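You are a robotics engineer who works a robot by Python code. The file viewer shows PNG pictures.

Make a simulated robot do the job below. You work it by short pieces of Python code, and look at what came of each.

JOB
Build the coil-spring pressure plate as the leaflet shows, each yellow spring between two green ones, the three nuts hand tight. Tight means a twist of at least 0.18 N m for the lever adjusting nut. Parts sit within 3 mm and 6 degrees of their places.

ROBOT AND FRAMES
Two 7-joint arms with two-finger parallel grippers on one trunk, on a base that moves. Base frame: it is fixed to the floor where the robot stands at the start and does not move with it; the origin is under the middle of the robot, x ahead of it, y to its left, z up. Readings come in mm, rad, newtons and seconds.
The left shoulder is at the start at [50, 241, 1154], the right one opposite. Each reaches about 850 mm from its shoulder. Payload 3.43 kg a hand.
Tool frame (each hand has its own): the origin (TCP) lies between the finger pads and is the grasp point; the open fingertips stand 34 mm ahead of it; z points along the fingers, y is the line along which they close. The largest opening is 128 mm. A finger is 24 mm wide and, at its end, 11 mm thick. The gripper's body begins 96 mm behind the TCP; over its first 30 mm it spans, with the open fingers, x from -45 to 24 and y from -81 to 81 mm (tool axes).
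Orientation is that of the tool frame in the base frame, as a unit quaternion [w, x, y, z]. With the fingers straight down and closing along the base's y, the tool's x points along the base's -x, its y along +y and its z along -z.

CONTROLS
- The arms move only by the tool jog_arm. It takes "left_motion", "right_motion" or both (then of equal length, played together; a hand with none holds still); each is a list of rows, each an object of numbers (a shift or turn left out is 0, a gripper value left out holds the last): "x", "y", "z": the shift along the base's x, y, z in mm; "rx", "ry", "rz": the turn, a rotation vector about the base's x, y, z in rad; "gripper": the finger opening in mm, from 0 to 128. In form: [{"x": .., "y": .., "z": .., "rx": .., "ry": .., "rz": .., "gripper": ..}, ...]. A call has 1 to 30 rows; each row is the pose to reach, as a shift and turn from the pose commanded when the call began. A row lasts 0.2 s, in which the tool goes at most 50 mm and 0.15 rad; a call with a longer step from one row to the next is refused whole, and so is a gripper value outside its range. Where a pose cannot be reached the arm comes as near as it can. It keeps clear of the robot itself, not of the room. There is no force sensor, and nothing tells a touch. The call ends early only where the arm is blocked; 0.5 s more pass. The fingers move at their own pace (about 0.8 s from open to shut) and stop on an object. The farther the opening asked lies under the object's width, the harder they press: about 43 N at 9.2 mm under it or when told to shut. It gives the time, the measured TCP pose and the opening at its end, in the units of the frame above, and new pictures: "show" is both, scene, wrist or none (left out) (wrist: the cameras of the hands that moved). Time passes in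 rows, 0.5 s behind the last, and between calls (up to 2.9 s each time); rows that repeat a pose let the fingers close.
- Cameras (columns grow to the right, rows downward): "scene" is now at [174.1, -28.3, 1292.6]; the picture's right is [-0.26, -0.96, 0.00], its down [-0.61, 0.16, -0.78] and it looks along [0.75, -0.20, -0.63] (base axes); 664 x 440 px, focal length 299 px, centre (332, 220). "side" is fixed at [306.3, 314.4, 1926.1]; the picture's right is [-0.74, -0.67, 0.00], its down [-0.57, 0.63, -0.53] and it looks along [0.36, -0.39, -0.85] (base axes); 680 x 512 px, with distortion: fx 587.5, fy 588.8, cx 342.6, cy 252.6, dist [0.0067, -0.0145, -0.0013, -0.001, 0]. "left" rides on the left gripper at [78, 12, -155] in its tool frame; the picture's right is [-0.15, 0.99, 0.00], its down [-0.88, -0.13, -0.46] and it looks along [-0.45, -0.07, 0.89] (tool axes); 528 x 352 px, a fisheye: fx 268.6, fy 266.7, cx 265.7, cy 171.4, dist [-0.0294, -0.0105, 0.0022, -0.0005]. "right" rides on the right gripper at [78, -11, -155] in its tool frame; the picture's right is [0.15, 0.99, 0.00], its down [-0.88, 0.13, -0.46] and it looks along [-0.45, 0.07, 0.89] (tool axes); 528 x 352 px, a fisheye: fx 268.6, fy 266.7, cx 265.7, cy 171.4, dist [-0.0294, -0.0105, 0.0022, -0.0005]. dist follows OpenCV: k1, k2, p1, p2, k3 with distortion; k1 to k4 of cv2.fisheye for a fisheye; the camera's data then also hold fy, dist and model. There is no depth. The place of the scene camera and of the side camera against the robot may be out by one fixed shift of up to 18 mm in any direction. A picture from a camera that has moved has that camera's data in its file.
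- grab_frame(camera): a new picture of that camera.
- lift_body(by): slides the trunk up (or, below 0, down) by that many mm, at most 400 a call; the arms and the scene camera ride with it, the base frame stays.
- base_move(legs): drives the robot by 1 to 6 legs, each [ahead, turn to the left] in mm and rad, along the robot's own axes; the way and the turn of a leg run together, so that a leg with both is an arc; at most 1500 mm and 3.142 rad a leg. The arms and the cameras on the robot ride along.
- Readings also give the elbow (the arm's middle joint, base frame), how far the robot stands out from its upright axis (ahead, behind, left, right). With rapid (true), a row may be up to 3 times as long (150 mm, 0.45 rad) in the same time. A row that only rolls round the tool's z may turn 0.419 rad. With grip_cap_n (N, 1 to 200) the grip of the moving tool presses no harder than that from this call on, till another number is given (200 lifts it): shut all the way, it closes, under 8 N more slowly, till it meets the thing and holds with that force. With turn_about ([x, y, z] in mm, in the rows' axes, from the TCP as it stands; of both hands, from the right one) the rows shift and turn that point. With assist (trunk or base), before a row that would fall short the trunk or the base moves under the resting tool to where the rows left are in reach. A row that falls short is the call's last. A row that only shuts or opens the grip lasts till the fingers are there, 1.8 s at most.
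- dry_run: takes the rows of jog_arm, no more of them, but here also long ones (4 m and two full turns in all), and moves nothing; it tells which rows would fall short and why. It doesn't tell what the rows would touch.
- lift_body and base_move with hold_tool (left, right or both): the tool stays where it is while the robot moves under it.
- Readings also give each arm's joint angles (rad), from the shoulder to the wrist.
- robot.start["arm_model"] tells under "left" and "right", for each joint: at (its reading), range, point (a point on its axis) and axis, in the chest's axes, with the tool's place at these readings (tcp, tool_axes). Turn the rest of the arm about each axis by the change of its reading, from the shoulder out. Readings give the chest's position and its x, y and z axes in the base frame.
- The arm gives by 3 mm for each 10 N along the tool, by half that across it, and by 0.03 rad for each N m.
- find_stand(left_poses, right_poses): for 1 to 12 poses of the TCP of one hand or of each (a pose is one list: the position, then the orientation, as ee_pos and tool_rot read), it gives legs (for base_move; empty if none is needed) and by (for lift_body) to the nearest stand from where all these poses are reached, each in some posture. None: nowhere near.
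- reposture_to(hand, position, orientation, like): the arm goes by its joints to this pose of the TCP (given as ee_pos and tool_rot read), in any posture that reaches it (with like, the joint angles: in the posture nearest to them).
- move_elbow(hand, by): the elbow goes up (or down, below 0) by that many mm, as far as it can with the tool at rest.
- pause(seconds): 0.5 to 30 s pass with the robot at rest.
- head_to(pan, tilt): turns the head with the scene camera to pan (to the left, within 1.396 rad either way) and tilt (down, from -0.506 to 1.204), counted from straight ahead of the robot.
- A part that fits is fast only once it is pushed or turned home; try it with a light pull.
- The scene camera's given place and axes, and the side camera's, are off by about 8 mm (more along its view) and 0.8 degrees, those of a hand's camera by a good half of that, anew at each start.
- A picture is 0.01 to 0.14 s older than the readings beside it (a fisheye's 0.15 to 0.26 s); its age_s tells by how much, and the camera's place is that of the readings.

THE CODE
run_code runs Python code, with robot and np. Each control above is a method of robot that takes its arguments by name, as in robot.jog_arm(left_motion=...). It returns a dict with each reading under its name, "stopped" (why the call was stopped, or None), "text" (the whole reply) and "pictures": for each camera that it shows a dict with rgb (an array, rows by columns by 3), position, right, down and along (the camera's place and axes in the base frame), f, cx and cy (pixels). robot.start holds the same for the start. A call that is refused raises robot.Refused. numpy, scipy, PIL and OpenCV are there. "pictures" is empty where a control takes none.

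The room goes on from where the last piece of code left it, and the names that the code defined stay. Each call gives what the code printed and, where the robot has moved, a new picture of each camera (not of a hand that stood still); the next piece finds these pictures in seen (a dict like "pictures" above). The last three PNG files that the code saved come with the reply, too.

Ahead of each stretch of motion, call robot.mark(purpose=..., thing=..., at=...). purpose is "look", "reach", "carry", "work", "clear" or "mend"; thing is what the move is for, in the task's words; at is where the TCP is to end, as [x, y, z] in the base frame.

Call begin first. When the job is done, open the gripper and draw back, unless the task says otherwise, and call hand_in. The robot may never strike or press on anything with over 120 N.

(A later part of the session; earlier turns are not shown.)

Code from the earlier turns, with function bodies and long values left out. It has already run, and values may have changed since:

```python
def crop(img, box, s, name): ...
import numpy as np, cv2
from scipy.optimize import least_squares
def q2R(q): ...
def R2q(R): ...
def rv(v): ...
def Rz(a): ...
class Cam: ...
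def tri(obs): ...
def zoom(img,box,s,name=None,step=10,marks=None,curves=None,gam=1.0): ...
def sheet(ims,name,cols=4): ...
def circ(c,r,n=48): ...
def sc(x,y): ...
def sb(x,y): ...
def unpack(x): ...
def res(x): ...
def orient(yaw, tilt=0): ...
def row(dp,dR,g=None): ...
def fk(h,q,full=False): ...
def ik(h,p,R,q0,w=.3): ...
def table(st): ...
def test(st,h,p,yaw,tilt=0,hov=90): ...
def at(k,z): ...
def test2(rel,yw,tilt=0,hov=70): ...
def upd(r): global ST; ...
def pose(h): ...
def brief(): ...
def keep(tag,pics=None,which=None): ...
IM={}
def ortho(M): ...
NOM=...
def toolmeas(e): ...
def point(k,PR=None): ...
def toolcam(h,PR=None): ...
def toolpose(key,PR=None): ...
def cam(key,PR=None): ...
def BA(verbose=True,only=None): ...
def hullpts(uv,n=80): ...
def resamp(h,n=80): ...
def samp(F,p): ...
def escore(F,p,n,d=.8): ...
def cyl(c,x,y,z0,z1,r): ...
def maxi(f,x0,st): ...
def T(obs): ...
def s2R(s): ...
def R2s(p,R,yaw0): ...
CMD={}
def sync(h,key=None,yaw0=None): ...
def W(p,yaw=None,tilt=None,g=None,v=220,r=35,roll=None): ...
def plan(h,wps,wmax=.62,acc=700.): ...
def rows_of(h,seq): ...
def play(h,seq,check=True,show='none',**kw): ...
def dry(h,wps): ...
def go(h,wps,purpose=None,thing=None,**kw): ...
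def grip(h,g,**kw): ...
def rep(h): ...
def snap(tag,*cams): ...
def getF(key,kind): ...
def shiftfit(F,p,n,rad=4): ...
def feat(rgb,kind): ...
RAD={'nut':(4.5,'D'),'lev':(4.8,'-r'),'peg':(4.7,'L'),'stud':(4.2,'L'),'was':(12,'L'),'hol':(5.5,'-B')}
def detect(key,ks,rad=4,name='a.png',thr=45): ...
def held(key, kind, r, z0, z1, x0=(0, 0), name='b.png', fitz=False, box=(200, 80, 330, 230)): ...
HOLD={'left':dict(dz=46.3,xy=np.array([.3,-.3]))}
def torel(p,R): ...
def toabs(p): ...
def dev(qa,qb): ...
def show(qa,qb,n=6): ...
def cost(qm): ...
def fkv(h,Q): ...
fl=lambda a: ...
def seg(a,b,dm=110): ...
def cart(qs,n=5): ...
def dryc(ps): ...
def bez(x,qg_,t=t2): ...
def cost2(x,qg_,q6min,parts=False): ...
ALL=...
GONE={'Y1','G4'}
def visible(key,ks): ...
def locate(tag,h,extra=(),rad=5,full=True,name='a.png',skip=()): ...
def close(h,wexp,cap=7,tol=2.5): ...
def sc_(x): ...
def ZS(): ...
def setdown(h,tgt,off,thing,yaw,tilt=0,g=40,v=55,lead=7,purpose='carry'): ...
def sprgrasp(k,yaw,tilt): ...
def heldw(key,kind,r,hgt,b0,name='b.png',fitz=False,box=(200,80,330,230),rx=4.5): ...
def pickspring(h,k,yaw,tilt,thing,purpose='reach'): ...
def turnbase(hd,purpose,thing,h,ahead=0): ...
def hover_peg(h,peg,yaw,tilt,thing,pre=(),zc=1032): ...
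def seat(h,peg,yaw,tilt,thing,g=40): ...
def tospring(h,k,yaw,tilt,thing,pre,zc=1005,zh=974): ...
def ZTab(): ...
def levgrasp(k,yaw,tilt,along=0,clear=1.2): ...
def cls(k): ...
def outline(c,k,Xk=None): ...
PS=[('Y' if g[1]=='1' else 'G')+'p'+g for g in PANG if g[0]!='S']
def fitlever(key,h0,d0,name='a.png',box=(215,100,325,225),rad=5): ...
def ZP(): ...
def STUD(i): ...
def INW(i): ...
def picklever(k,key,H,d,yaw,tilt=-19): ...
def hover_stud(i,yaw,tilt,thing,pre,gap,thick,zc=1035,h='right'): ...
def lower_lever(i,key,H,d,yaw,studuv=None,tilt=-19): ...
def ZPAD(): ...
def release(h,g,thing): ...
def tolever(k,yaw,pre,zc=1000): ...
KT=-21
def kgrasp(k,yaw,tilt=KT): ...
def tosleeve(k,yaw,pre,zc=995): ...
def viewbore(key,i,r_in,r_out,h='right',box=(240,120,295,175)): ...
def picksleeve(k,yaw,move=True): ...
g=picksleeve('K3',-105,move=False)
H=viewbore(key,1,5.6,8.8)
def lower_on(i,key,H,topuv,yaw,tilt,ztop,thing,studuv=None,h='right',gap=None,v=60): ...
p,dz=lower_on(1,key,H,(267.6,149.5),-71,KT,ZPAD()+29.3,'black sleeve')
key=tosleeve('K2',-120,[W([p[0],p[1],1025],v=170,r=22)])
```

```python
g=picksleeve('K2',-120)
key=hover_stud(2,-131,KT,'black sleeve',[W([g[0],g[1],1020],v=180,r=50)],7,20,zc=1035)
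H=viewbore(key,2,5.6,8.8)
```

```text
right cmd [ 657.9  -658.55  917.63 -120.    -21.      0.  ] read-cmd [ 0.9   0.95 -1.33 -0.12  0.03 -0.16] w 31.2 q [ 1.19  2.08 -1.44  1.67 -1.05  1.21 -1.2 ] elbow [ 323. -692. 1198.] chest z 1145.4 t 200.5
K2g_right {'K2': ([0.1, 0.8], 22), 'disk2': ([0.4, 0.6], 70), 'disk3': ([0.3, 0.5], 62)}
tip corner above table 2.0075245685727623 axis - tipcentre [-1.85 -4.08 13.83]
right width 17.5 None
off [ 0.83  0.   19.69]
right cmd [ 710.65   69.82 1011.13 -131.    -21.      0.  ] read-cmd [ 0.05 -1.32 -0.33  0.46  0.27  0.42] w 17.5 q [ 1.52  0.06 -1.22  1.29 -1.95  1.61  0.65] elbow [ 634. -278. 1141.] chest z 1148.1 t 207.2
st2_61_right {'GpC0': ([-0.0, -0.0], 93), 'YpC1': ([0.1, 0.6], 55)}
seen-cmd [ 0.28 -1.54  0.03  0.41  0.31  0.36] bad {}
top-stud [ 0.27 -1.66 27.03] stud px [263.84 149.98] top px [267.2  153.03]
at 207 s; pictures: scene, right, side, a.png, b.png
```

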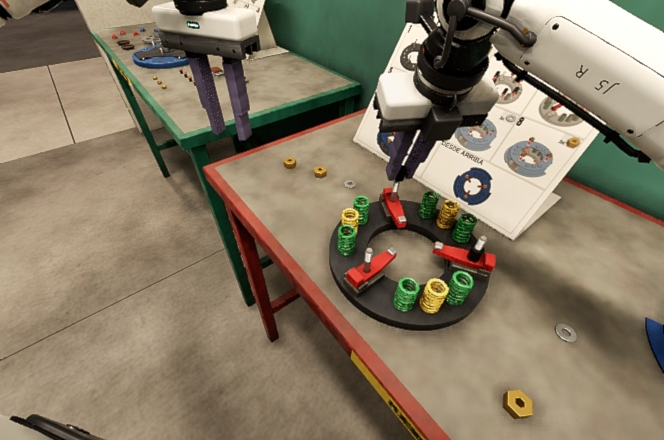

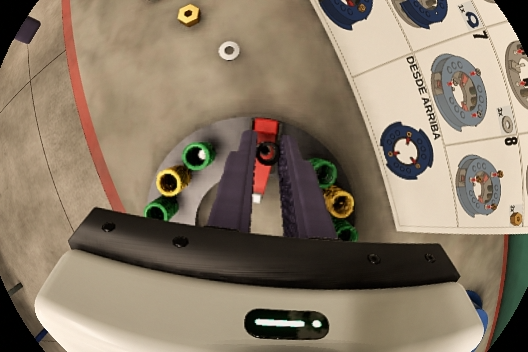

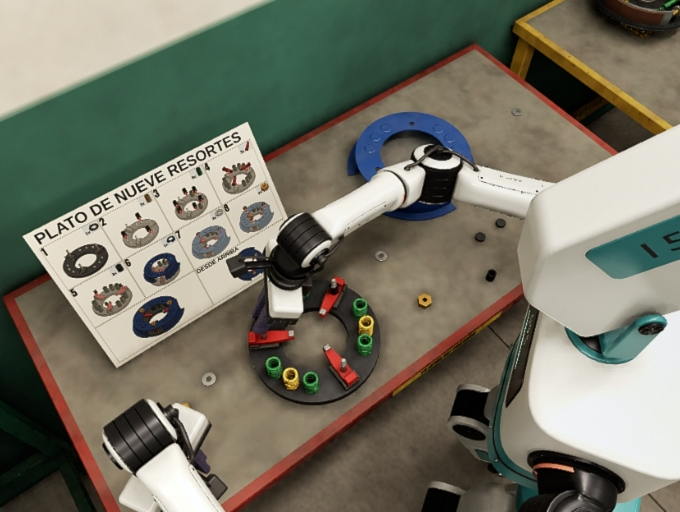

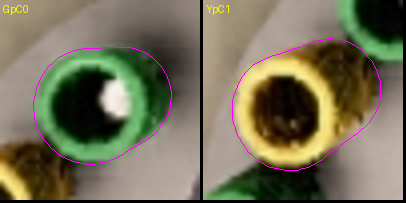

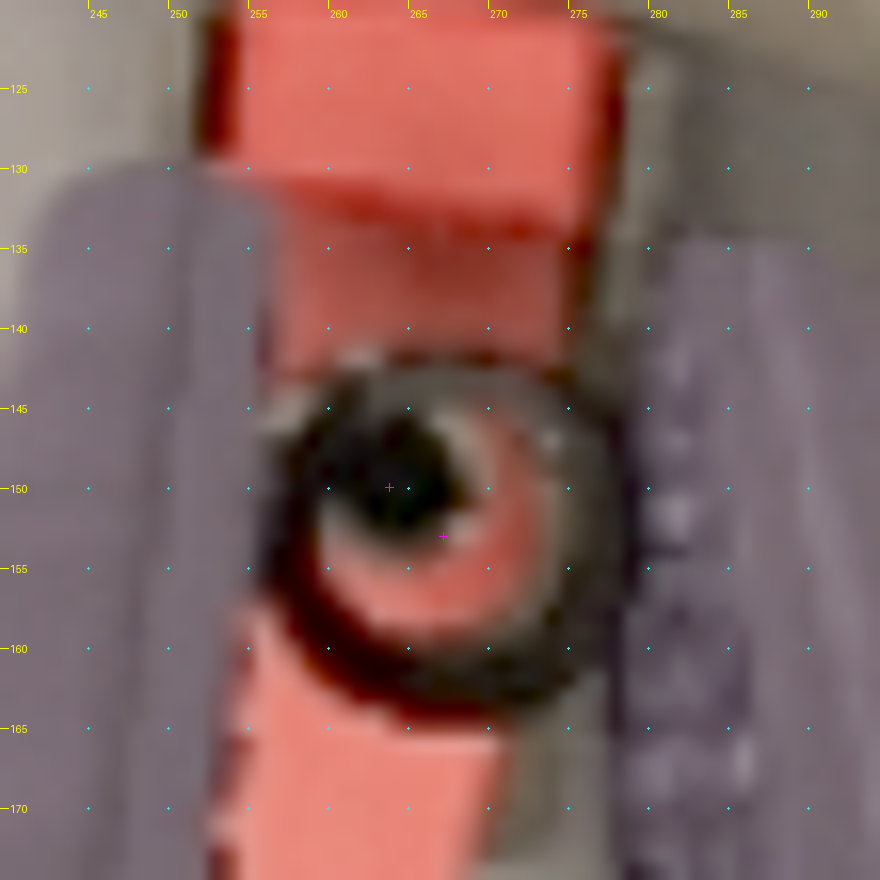

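```python
p,dz=lower_on(2,key,H,(267.3,153.2),-131,KT,ZPAD()+30.5,'black sleeve')
assert abs(dz)<3
release('right',28,'black sleeve')
for yw in(-11,5,20,35):
    g=kgrasp('K1',yw); print(yw,dry('right',[W([p[0],p[1],1028],v=170,r=22),W([g[0]+25,g[1]+15,1010],yw,KT,r=35),W([g[0],g[1],g[2]+45],r=15),W([g[0],g[1],g[2]+32],v=120),W(g)])[:200])
```

```text
shift [-0.26  1.8 ]
right cmd [ 710.65   69.96  961.63 -131.    -21.      0.  ] read-cmd [ 0.05  1.24  1.77 -0.14 -0.13 -0.28] w 17.5 q [ 1.44  0.08 -1.27  1.32 -2.01  1.53  0.68] elbow [ 633. -286. 1116.] chest z 1148.1 t 208.7
lo2_62_right {'YpB1': ([-0.2, -0.1], 36), 'GpB2': ([-0.3, -1.9], 76), 'GpC0': ([-0.3, -0.3], 86), 'YpC1': ([-1.4, 0.5], 45)}
seen-cmd [-0.2   0.77  0.91 -0.19 -0.14 -0.1 ] bad {'GpB2': [0.0, 1.7]}
top by hand - place [-0.18  0.81  0.93]
right width 28.4 None
-11 every row is in reach
5 every row is in reach
20 every row is in reach
35 every row is in reach
at 209 s; pictures: scene, right, side, c.png
```

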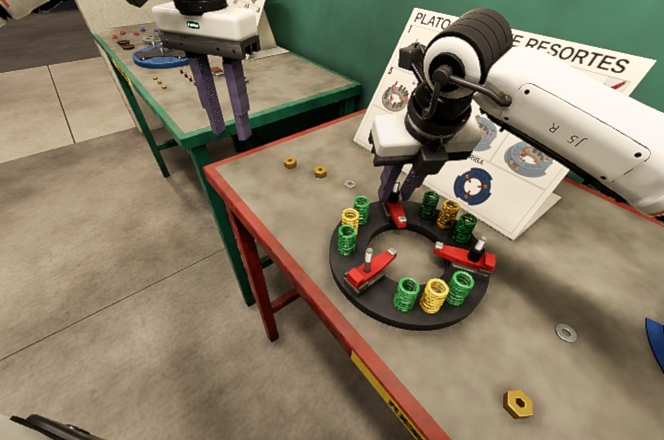

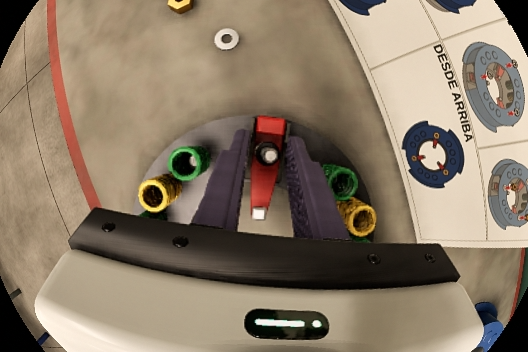

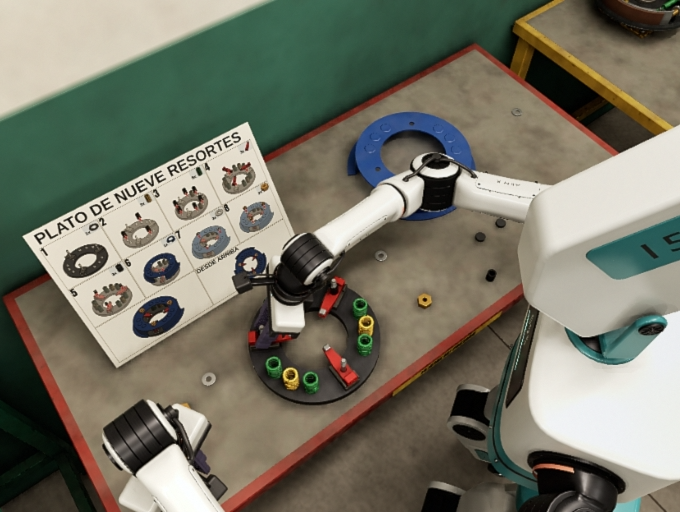

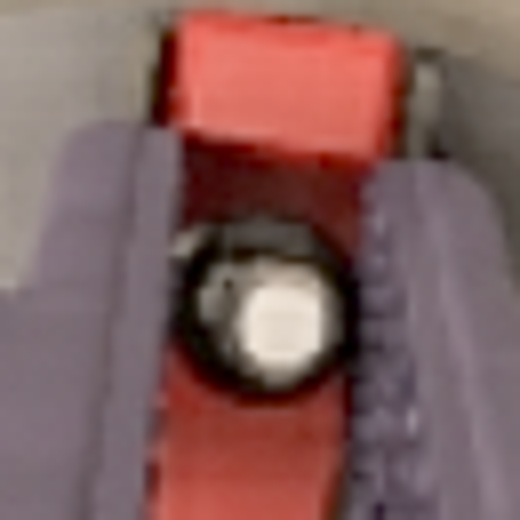

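```python
g=kgrasp('K1',-5)
go('right',[W([p[0],p[1],1028],v=170,r=22),W([g[0]+15,g[1]+20,1010],-5,KT,g=31,r=35),W([g[0],g[1],g[2]+50],r=15),W([g[0],g[1],g[2]+32],v=120)],'reach','black sleeve')
key='K1h_right'; snap('K1h','right'); detect(key,sorted(set(visible(key,ALL+PS)+['K1'])),thr=25); BA(0); sync('right',key)
zoom(IM[key]['p']['rgb'],(225,105,315,195),8,'b.png',gam=.55,marks=cam(key).proj(point('K1')))
```

```text
right cmd [ 495.29 -335.3   949.59   -5.    -21.      0.  ] read-cmd [ 1.91  1.    0.81  0.11 -0.    0.03] w 31.7 q [ 1.05  1.3  -0.91  2.45 -1.16  1.77 -1.51] elbow [ 533. -632. 1107.] chest z 1147.9 t 214.3
K1h_right {'GpA0': ([0.4, -0.1], 96), 'K1': ([0.7, 0.4], 37), 'disk2': ([-0.2, 0.8], 52), 'disk3': ([-0.4, 0.7], 68), 'nut1': ([0.8, 0.7], 118)}
at 214 s; pictures: scene, right, side, a.png, b.png
```

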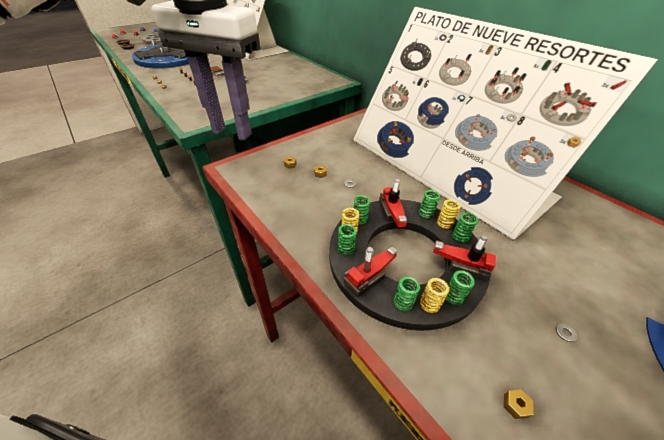

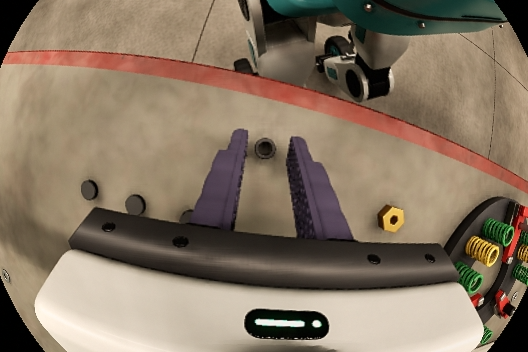

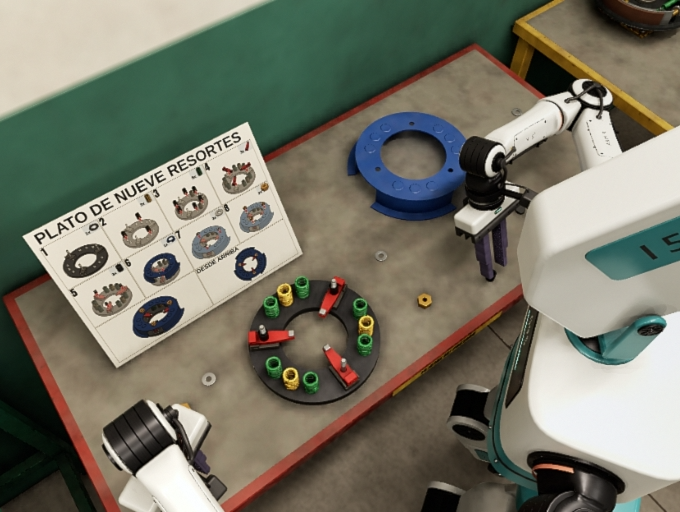

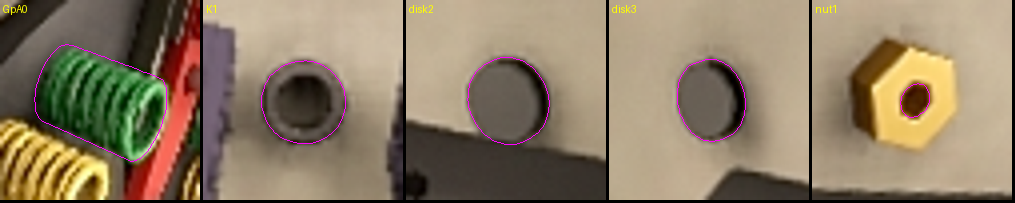

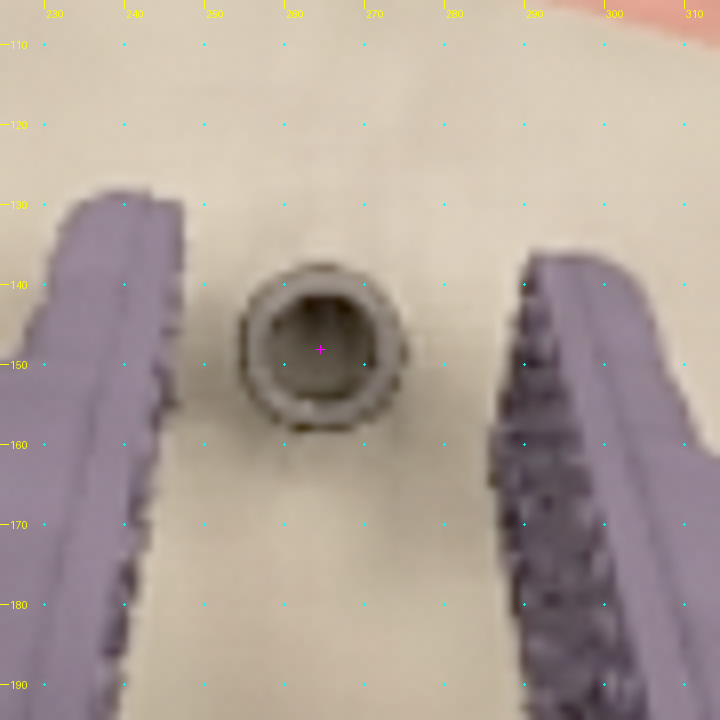

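```python
g=picksleeve('K1',-5)
key=hover_stud(0,-11,KT,'black sleeve',[W([g[0]+10,g[1]+5,1020],v=180,r=50)],7,20,zc=1035)
H=viewbore(key,0,5.6,8.8)
```

```text
right cmd [ 495.3  -335.21  917.61   -5.    -21.      0.  ] read-cmd [-1.    0.41 -2.21 -0.04  0.01 -0.12] w 31.7 q [ 0.96  1.31 -0.96  2.46 -1.28  1.7  -1.55] elbow [ 525. -636. 1103.] chest z 1147.9 t 215.3
K1g_right {'!K1': ([-2.5, 3.5], 15), 'disk3': ([0.5, 0.5], 59), 'nut1': ([-0.4, -0.3], 108)}
tip corner above table 1.522225803181641 axis - tipcentre [ 3.96 -0.64 14.33]
Traceback (most recent call last):
  File "code74", line 2, in <module>
    g=picksleeve('K1',-5)
  File "code69", line 7, in picksleeve
    if k not in IM[key]['obs']: raise RuntimeError('sleeve not seen')
                                ^^^^^^^^^^^^^^^^^^^^^^^^^^^^^^^^^^^^^
RuntimeError: sleeve not seen
at 215 s; pictures: scene, right, side
```

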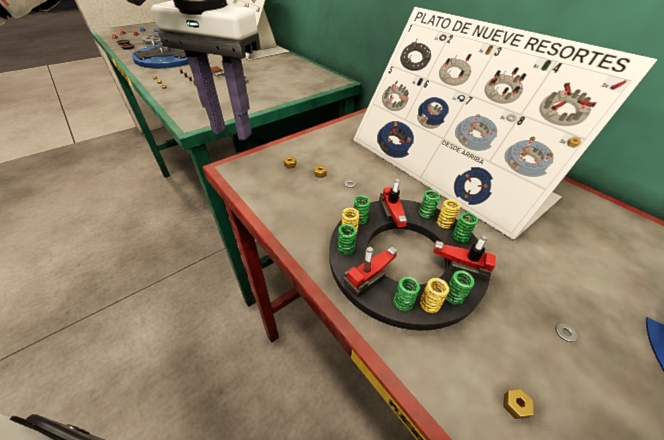

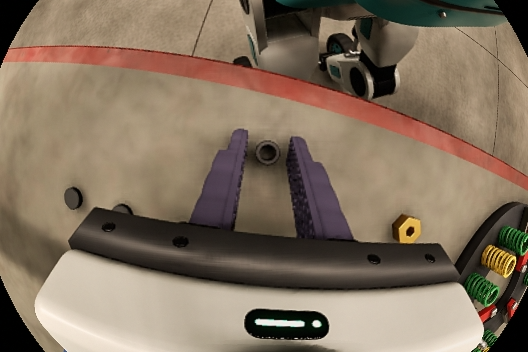

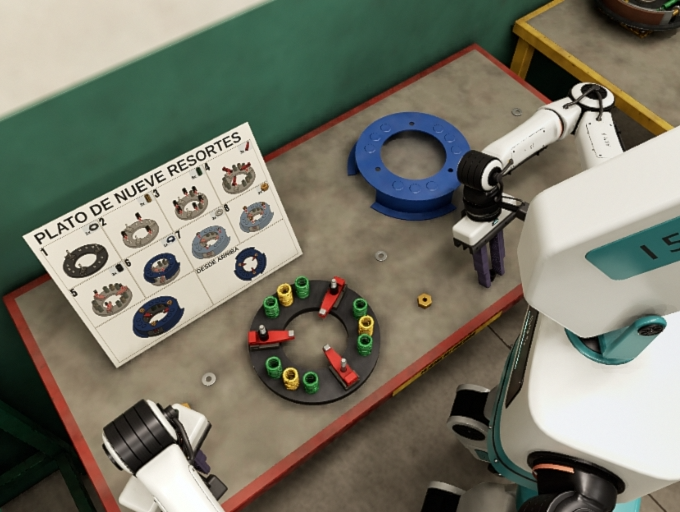

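```python
pt,Rt=toolpose('K1g_right'); print(cam('K1g_right').proj(point('K1')))
close('right',17,cap=7); GONE.add('K1'); off=Rt.T@(point('K1')-pt); off[1]=0; HOLD['right']=dict(off=off); g=CMD['right'][:3].copy(); print(off)
key=hover_stud(0,-11,KT,'black sleeve',[W([g[0]+10,g[1]+5,1020],v=180,r=50)],7,20,zc=1035)
H=viewbore(key,0,5.6,8.8)
```

```text
[266.9  152.45]
right width 17.4 None
[ 1.4   0.   19.39]
right cmd [ 573.11   22.77 1010.62  -11.    -21.      0.  ] read-cmd [-0.21 -1.17 -0.32 -0.1   0.17 -0.06] w 17.4 q [ 1.6   0.08 -1.32  1.29 -1.25  1.74 -1.31] elbow [ 634. -286. 1161.] chest z 1144.5 t 220.0
st0_65_right {'disk1': ([1.1, 0.3], 71), 'nut1': ([1.2, 0.5], 126), 'GpA0': ([1.6, 1.4], 88), 'YpA1': ([1.1, 1.0], 58)}
seen-cmd [-1.04 -1.89  0.42 -0.03  0.14 -0.16] bad {}
top-stud [-1.04 -2.02 27.54] stud px [268.05 152.31] top px [267.32 152.63]
at 220 s; pictures: scene, right, side, a.png, b.png
```

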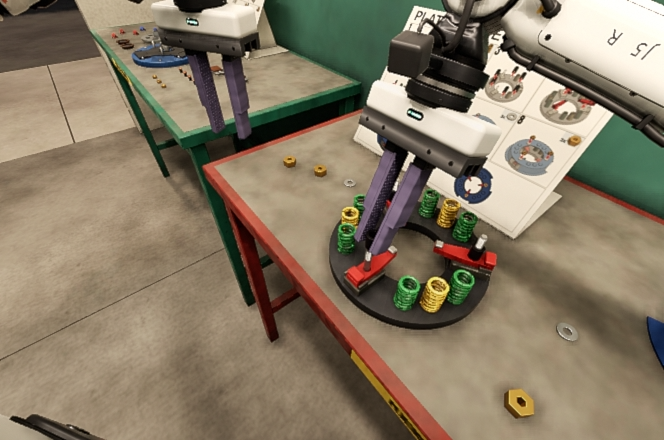

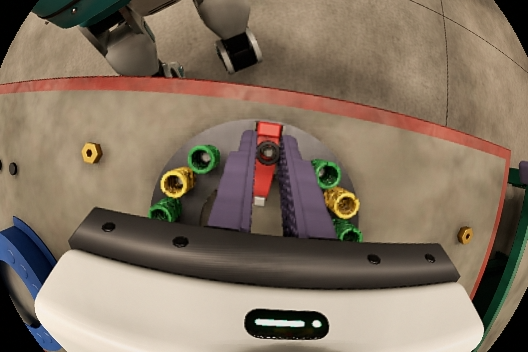

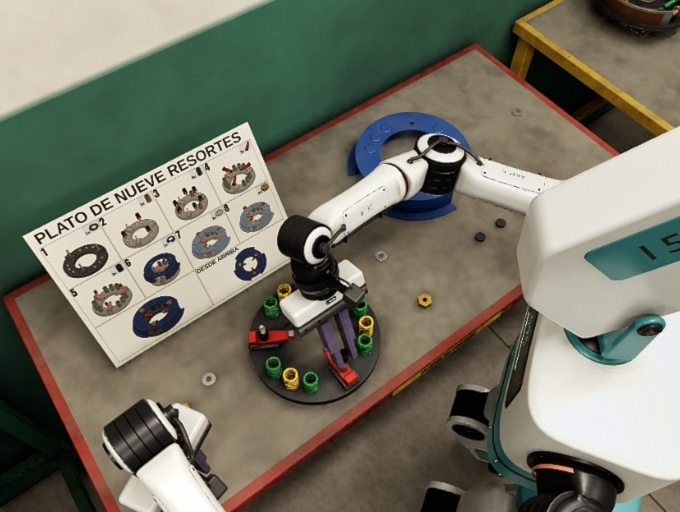

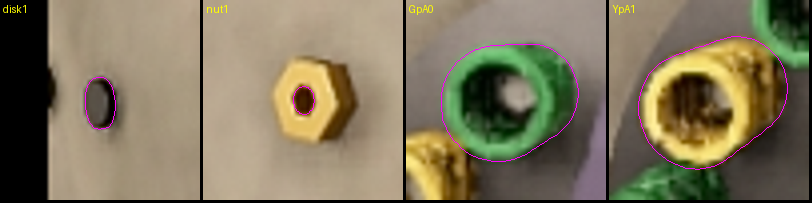

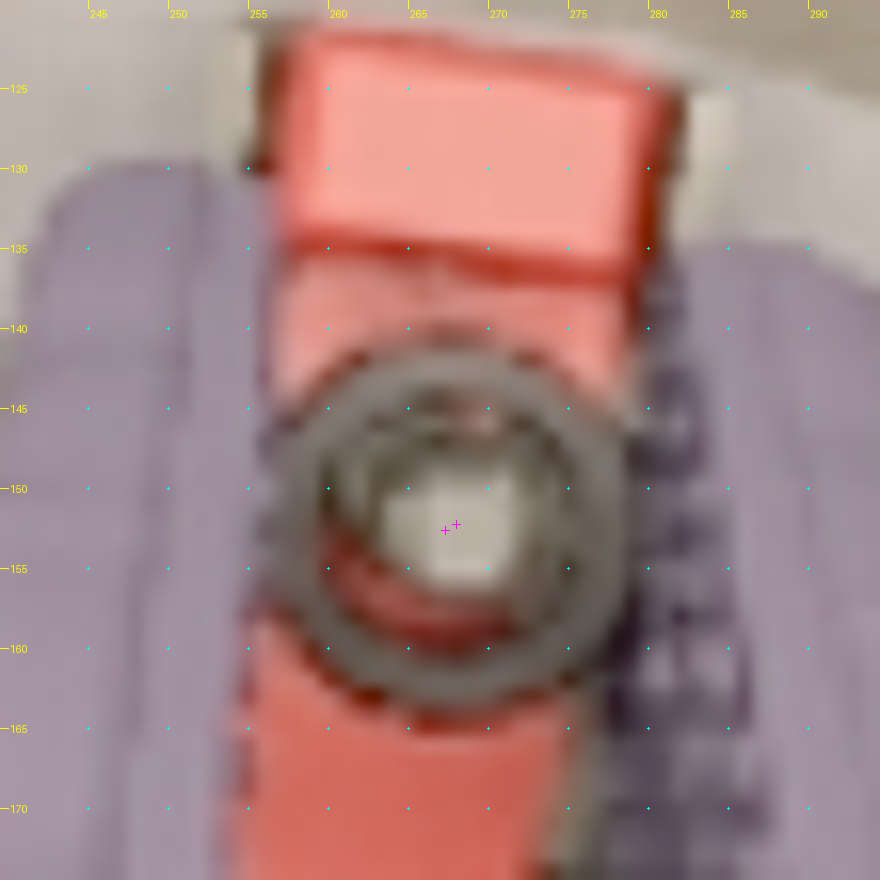

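```python
p,dz=lower_on(0,key,H,(267.4,152.6),-11,KT,ZPAD()+31,'black sleeve')
assert abs(dz)<3
release('right',28,'black sleeve')
hs=np.array([point(k) for k in('hole1','hole2','hole3')]); cc=hs.mean(0); print(cc,np.linalg.norm((hs-cc)[:,:2],axis=1),np.degrees(np.arctan2((hs-cc)[:,1],(hs-cc)[:,0])),ZTab())
ims=[]
for k in('y1h2_right','a_scene','s_side'):
    c=cam(k); u=c.proj(np.vstack([circ(cc,150),circ(cc-[0,0,50],150)])); b=(*u.min(0),*np.minimum(u.max(0),IM[k]['p']['rgb'].shape[1::-1]))
    ims.append(zoom(IM[k]['p']['rgb'],b,5 if k!='s_side' else 7,gam=.75,curves=[c.proj(circ(cc,r,90)) for r in(67,127)]+[c.proj(circ(cc*[1,1,0]+[0,0,ZTab()+3],145,90))]+[c.proj(circ(h_,6)) for h_ in hs]))
ims[0].save('a.png'); ims[2].save('b.png'); ims[1].save('c.png')
```

```text
shift [1.05 1.96]
right cmd [573.15  22.79 961.52 -11.   -21.     0.  ] read-cmd [0.65 0.51 0.68 0.07 0.15 0.21] w 17.4 q [ 1.52  0.1  -1.37  1.32 -1.31  1.66 -1.33] elbow [ 635. -290. 1133.] chest z 1144.5 t 221.5
lo0_66_right {'nut1': ([1.4, -0.2], 111), 'GpA0': ([1.2, 0.1], 84), 'YpA1': ([1.0, -0.2], 57), 'YpC1': ([-0.0, -0.4], 51), 'GpC2': ([-0.4, -0.3], 78)}
seen-cmd [ 0.42 -0.48  2.46 -0.01  0.14  0.1 ] bad {}
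top by hand - place [ 0.47 -0.45  2.44]
right width 28.4 None
[ 787.67 -452.95  927.8 ] [91.67 90.82 91.92] [  70.49  -49.02 -168.81] 878.9168659743013
at 222 s; pictures: scene, right, side, a.png, b.png, c.png
```

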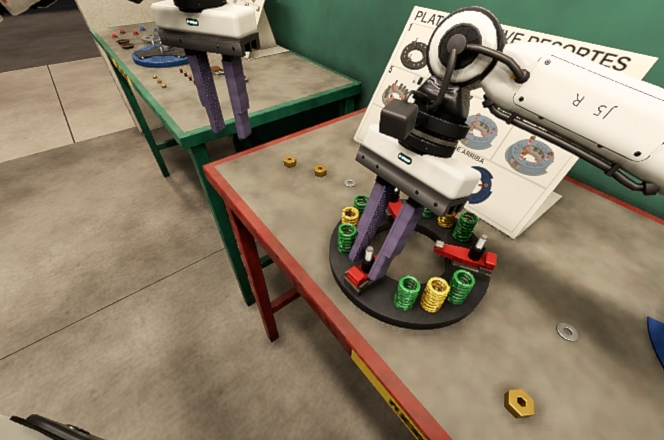

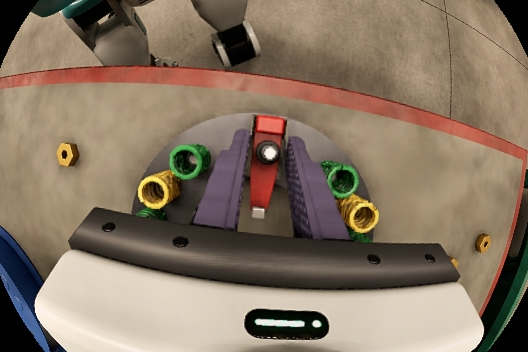

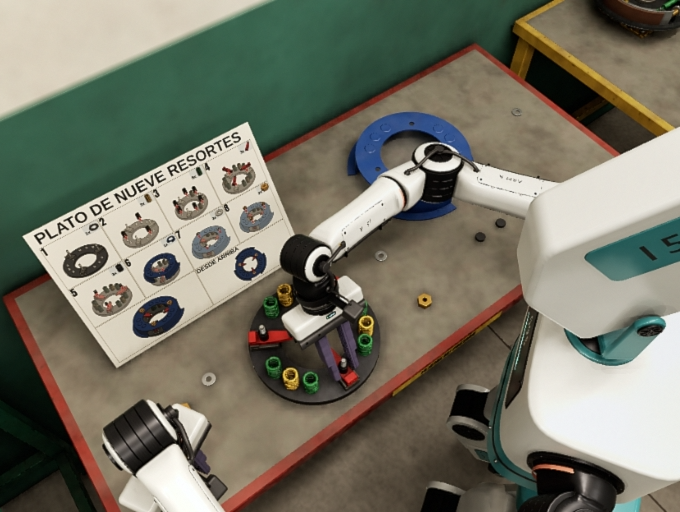

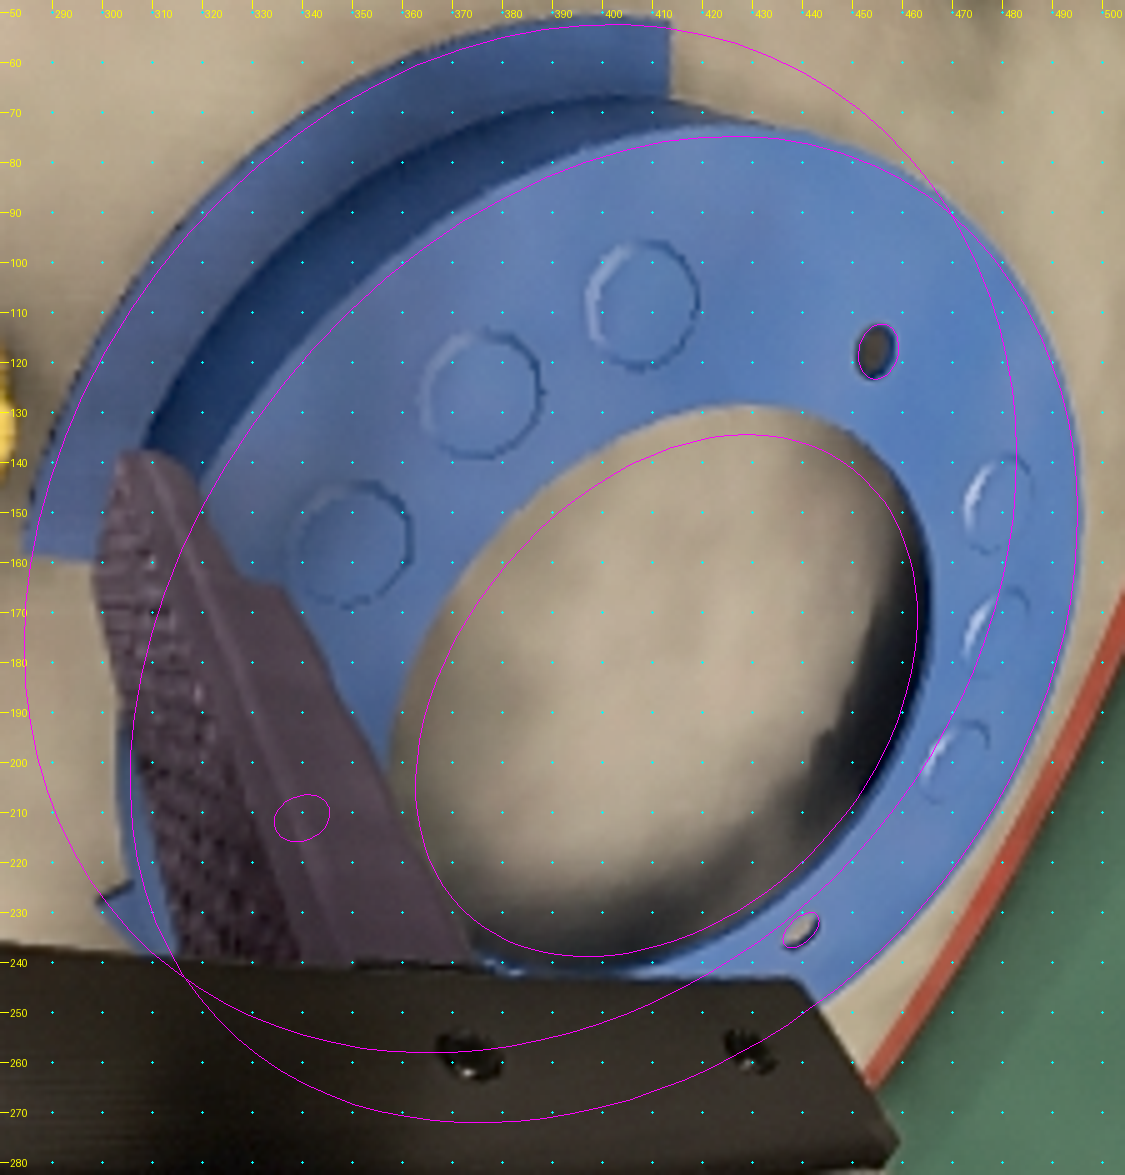

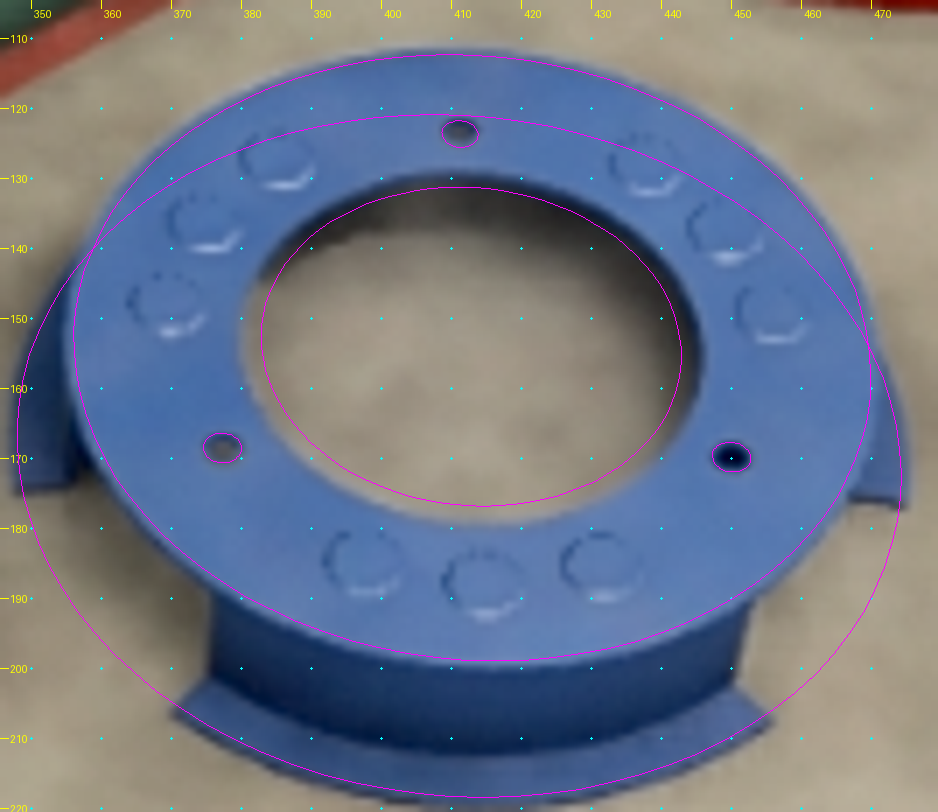

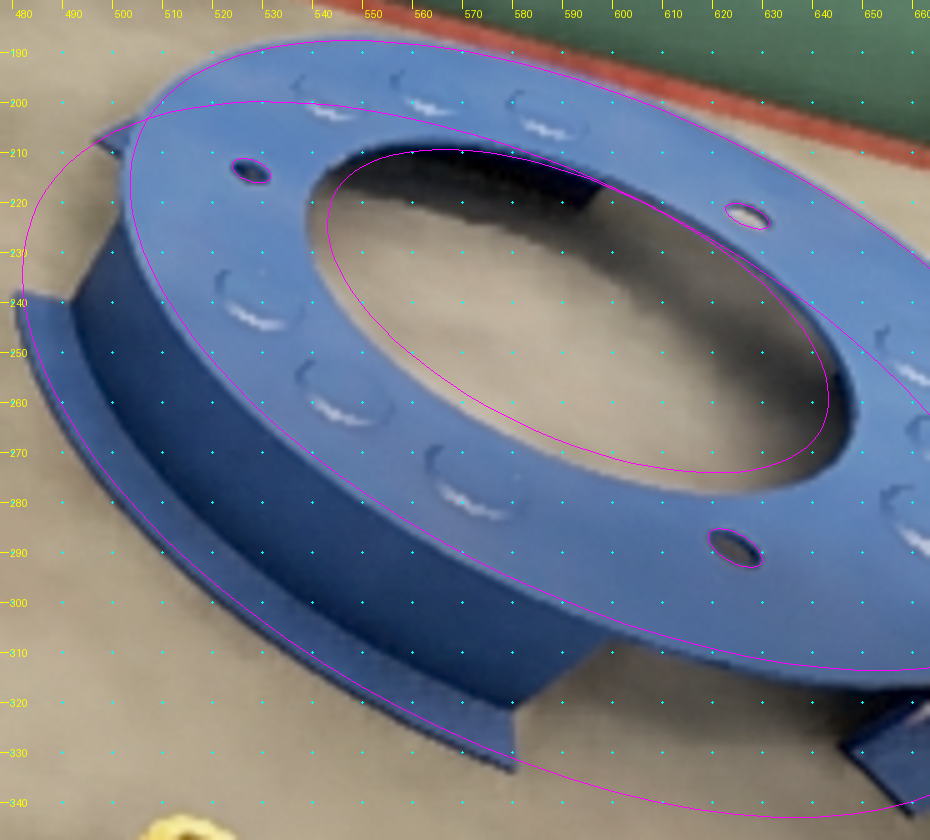

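```python
CV=dict(c=np.array([787.7,-453.,927.8]),a=np.radians(-169.1))   # centre of the top face; bearing of hole3
def covgrip(CV,depth=40):
    a=CV['a']+np.radians(60); return np.array([CV['c'][0]+102*np.cos(a),CV['c'][1]+102*np.sin(a),CV['c'][2]-depth+34.2]),np.degrees(a)+90
g,yw=covgrip(CV); print(g,yw)
wp=[W([p[0],p[1],1025],v=170,r=22),W([g[0],g[1],1020],yw,0,g=80,r=30),W([g[0],g[1],g[2]+62],v=120)]
print(dry('right',wp+[W(g)]))
go('right',wp,'reach','cover')
RAD['hol']=(5.8,'-B')
key='cvh_right'; snap('cvh','right'); detect(key,visible(key,ALL),thr=22); BA(0); sync('right',key)
c=cam(key); cc=CV['c']
zoom(IM[key]['p']['rgb'],(200,20,528,270),4,'b.png',gam=.75,step=20,curves=[c.proj(circ(cc,r,90)) for r in(74,130)]+[c.proj(circ(point(k),5.8)) for k in('hole1','hole2','hole3')])
```

```text
[ 754.32 -549.38  922.  ] -19.099999999999994
every row is in reach
right cmd [ 754.32 -549.38  984.    -19.1     0.      0.  ] read-cmd [ 1.18  2.28 -2.3   0.46 -0.13  0.09] w 80.6 q [ 1.51  1.51 -1.28  1.62 -1.56  1.8  -2.34] elbow [ 486. -661. 1150.] chest z 1146.3 t 225.8
cvh_right {'washB': ([0.7, -0.8], 51), 'hole1': ([-1.2, -2.4], 69), 'hole2': ([-1.4, -3.2], 28), 'hole3': ([-1.8, -1.9], 31)}
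at 226 s; pictures: scene, right, side, a.png, b.png
```

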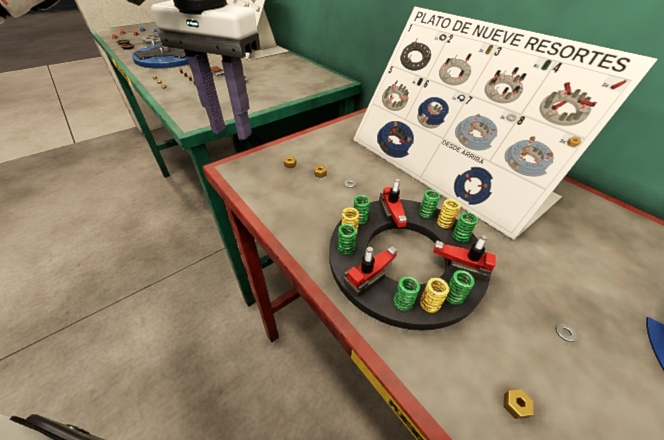

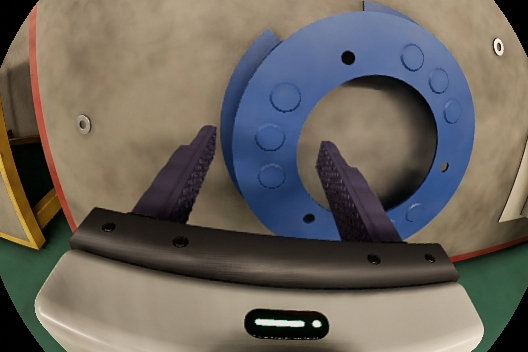

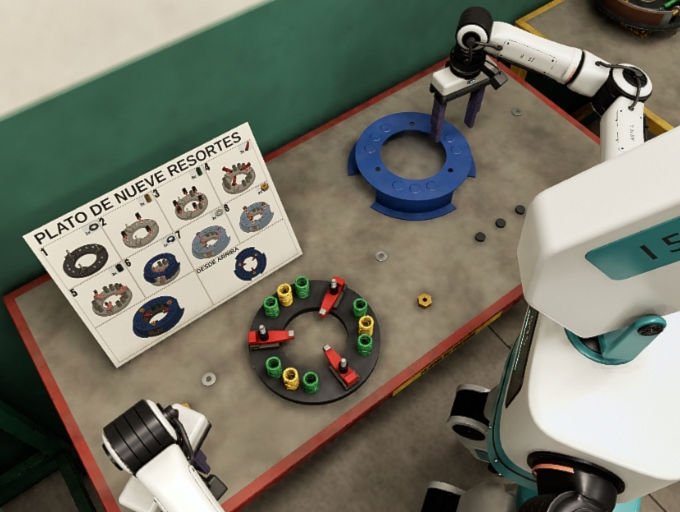

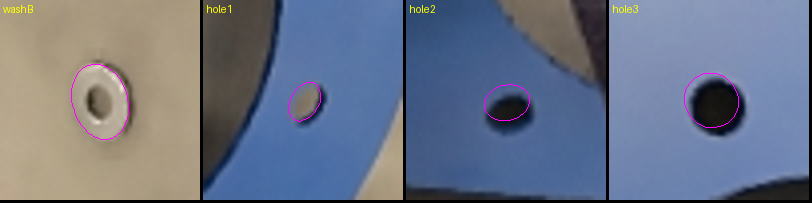

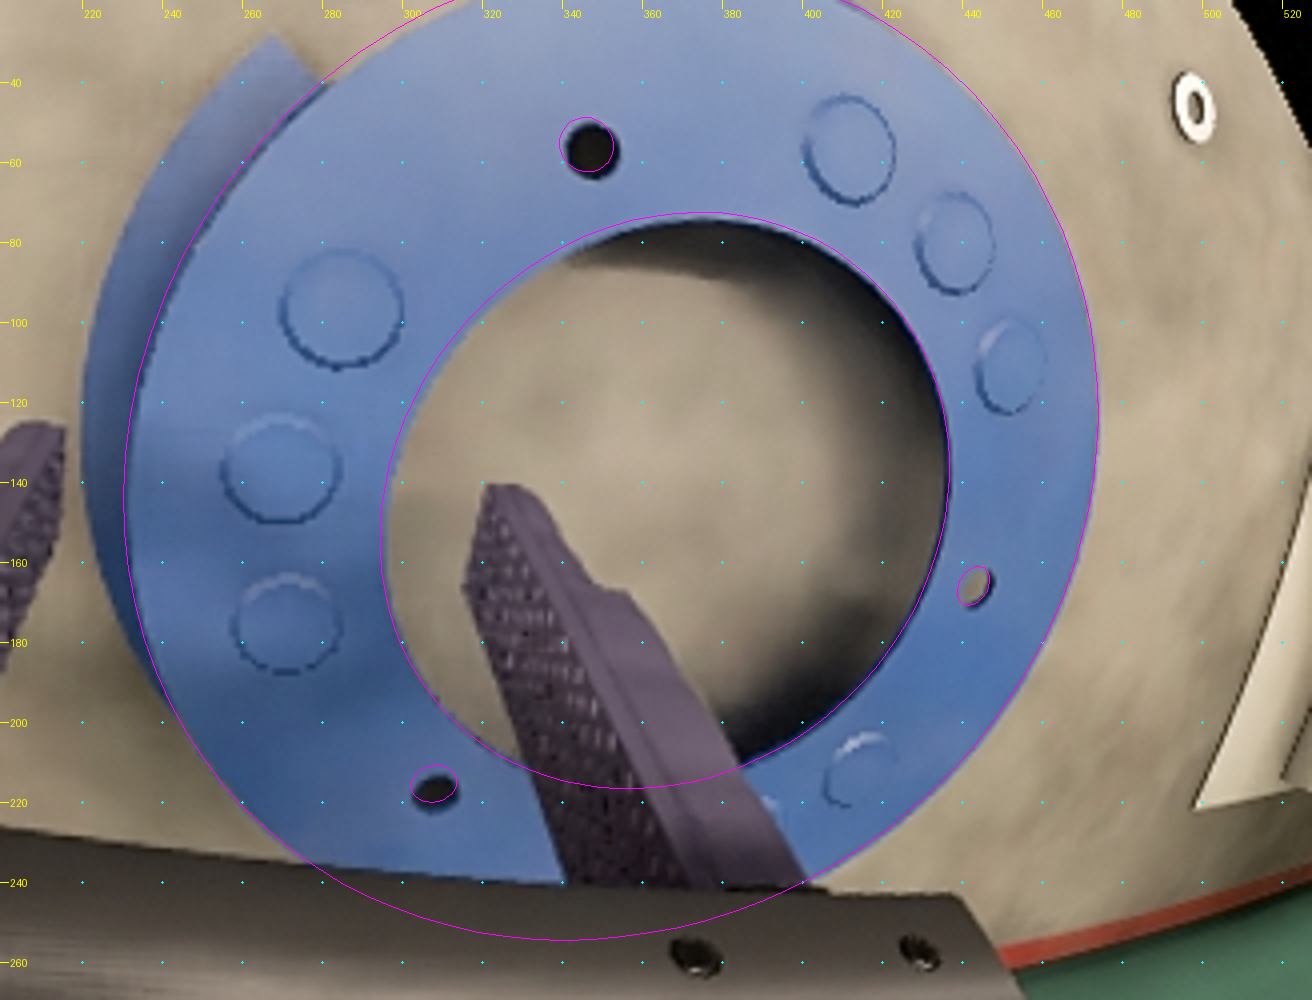

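```python
def handmask(key,uv,grow=2):
    e=IM[key]; u,v=uv[:,0],uv[:,1]; H,Wd=e['p']['rgb'].shape[:2]; ok=(u>3)&(v>3)&(u<Wd-4)&(v<H-4)
    if e['cam'] not in NOM: return ok
    uu=u if e['cam']=='right' else 530-u
    lim=np.interp(uu,[40,68,92,200,300,440,460,490],[300,243,206,226,235,240,275,300])
    ok&=(v<lim-4)&(np.hypot(u-265.7,v-171.4)<268); tc=toolcam(e['cam'])
    for sg in(-1,1):
        w=e['w']/2; box=np.array([[a,sg*(w+b),z] for a in(-13,13) for z,bs in((35,(-1,13)),(0,(-1,22)),(-96,(-1,33))) for b in bs]); hull=cv2.convexHull(tc.proj(box).astype(np.float32))
        ok&=np.array([cv2.pointPolygonTest(hull,(float(a),float(b)),True)<-grow for a,b in uv])
    return ok
def edgefind(key,uv,n,rad=3):
    e=IM[key]
    if 'ycc' not in e: e['ycc']=cv2.cvtColor(e['p']['rgb'],cv2.COLOR_RGB2YCrCb).astype(float)
    t=np.arange(-rad,rad+.01,.25); Pn=uv[:,None]+t[None,:,None]*n[:,None]; g=0
    for ch,w in((0,1),(1,.5),(2,.5)): F=e['ycc'][...,ch]; g=g+w*(samp(F,Pn+.6*n[:,None])-samp(F,Pn-.6*n[:,None]))**2
    g=np.sqrt(g); i=g.argmax(1); wgt=np.clip(g-.6*g.max(1,keepdims=True),0,None)*(np.abs(t[None]-t[i][:,None])<=1.2); d=(wgt*t).sum(1)/(wgt.sum(1)+1e-9)
    return d,g.max(1)*(np.abs(t[i])<rad-.1)
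GEO=dict(ro=129.,ri=73.,rh=92.,rf=147.,H=49.)
def covR(x): return rv([x[3],x[4],0])@Rz(x[5])
def covpt(x,r,a,z=0): 
    a=np.asarray(a,float); return x[:3]+np.stack([r*np.cos(a),r*np.sin(a),z+0*a],-1)@covR(x).T
def covholes(x): return covpt(x,GEO['rh'],np.radians([0,120,240]))
def fitcover(x0,keys,holes={},prior=None,geo=False,name='b.png',hide={},rads=(4,2.5,1.5),box=None):
    x=np.array(x0,float); A=np.radians(np.arange(0,360,2.5)); cams={k:cam(k) for k in keys}; gg=np.array([GEO['ro'],GEO['ri']])
    for rad in rads:
        ob=[]
        for k,c in cams.items():
            for j,sgn in((0,1),(1,-1)):
                Pw=covpt(x,gg[j],A); nrm=(Pw-x[:3])/gg[j]*sgn; view=Pw-c.pos; view/=np.linalg.norm(view,axis=1,keepdims=True)
                uv=c.proj(Pw); d=c.proj(covpt(x,gg[j],A+.01))-uv; n=np.stack([d[:,1],-d[:,0]],1); n/=np.linalg.norm(n,axis=1,keepdims=True)
                ok=((nrm*view).sum(1)>0.0)&handmask(k,uv)
                for poly in hide.get(k,[]): ok&=np.array([cv2.pointPolygonTest(np.float32(poly),(float(a),float(b)),False)<0 for a,b in uv])
                dd,s=edgefind(k,uv,n,rad); ok&=s>10; ob.append((k,j,A[ok],(uv+dd[:,None]*n)[ok],n[ok]))
        def f(z):
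            xx=z[:6]; g_=z[6:] if geo else gg; r=[((cams[k].proj(covpt(xx,g_[j],a))-q)*n).sum(1)/.7 for k,j,a,q,n in ob]
            for k,hh in holes.items():
                for i,q in hh.items(): r.append((cams[k].proj(covholes(xx)[i])-q)/.25)
            r.append((xx-x0)/(prior if prior is not None else [20,20,20,.1,.1,.05])); return np.concatenate(r)
        s=least_squares(f,np.r_[x,gg] if geo else x,loss='cauchy',x_scale=[1,1,1,.01,.01,.01]+([1,1] if geo else [])); x=s.x[:6]
        if geo: gg=s.x[6:]
    sd=np.sqrt(np.diag(np.linalg.inv(s.jac.T@s.jac)))
    print('cover',x[:3],'tilt',np.degrees(x[3:5]),'yaw',np.degrees(x[5]).round(2),'sd',sd[:3],np.degrees(sd[3:6]),'geo',gg,'n',[(k,len(a)) for k,j,a,q,n in ob],'mad',np.median(np.abs(s.fun)).round(2))
    if geo: GEO['ro'],GEO['ri']=gg
    if name:
        ims=[]
        for k,c in cams.items():
            u=c.proj(covpt(x,135,A)); sh=IM[k]['p']['rgb'].shape[1::-1]; b=(*np.maximum(u.min(0)-3,0),*np.minimum(u.max(0)+3,sh)); s_=max(2,int(900/max(b[2]-b[0],b[3]-b[1]))) if len(cams)>1 else 4
            ims.append(zoom(IM[k]['p']['rgb'],b,s_,gam=.75,step=10,curves=[c.proj(covpt(x,r,np.r_[A,0])) for r in gg]+[c.proj(circ(h_,5.8)) for h_ in covholes(x)]))
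        sheet(ims,name,2)
    return x
IM['cvh_right']['obs'].update(hole3=(347.6,57.3),hole2=(308.5,217.8),hole1=(443.6,166.2),washA=(497.8,46.3))
IM['a_scene']['obs'].update(hole1=(527.6,213.6),hole2=(627.3,222.7)); IM['y1h2_right']['obs'].update(hole1=(454.8,117.7),hole2=(439.7,233.5))
BA(0); sync('right','cvh_right')
HO={k:{i:IM[k]['obs'][n] for i,n in enumerate(('hole3','hole2','hole1')) if n in IM[k]['obs']} for k in('cvh_right','y1h2_right','a_scene','s_side','s_scene')}
xc=fitcover(np.r_[CV['c'],0,0,CV['a']],list(HO),HO,geo=True,name=None,prior=[20,20,20,.002,.002,.05])
xc1=fitcover(xc,['cvh_right'],{'cvh_right':HO['cvh_right']})
print(covholes(xc),[point(k) for k in('hole3','hole2','hole1')],CMD['right'])
```

```text
cover [ 787.79 -453.12  927.36] tilt [ 0.02 -0.17] yaw -168.92 sd [0.11 0.07 0.14] [0.06 0.08 0.14] geo [129.58  73.52] n [('cvh_right', 94), ('cvh_right', 46), ('y1h2_right', 53), ('y1h2_right', 40), ('a_scene', 51), ('a_scene', 66), ('s_side', 77), ('s_side', 68), ('s_scene', 77), ('s_scene', 67)] mad 0.22
cover [ 787.93 -453.08  927.67] tilt [ 0.04 -0.12] yaw -168.94 sd [0.11 0.12 0.24] [0.15 0.17 0.21] geo [129.58  73.52] n [('cvh_right', 93), ('cvh_right', 46)] mad 0.19
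[[ 697.51 -470.79  927.09]
 [ 848.24 -522.47  927.51]
 [ 817.62 -366.09  927.48]] [array([ 697.72, -470.78,  927.63]), array([ 847.9 , -522.15,  927.63]), array([ 817.57, -366.31,  927.63])] [ 756.22 -548.1   983.39  -18.77   -0.18    0.16]
at 226 s; pictures: b.png
```

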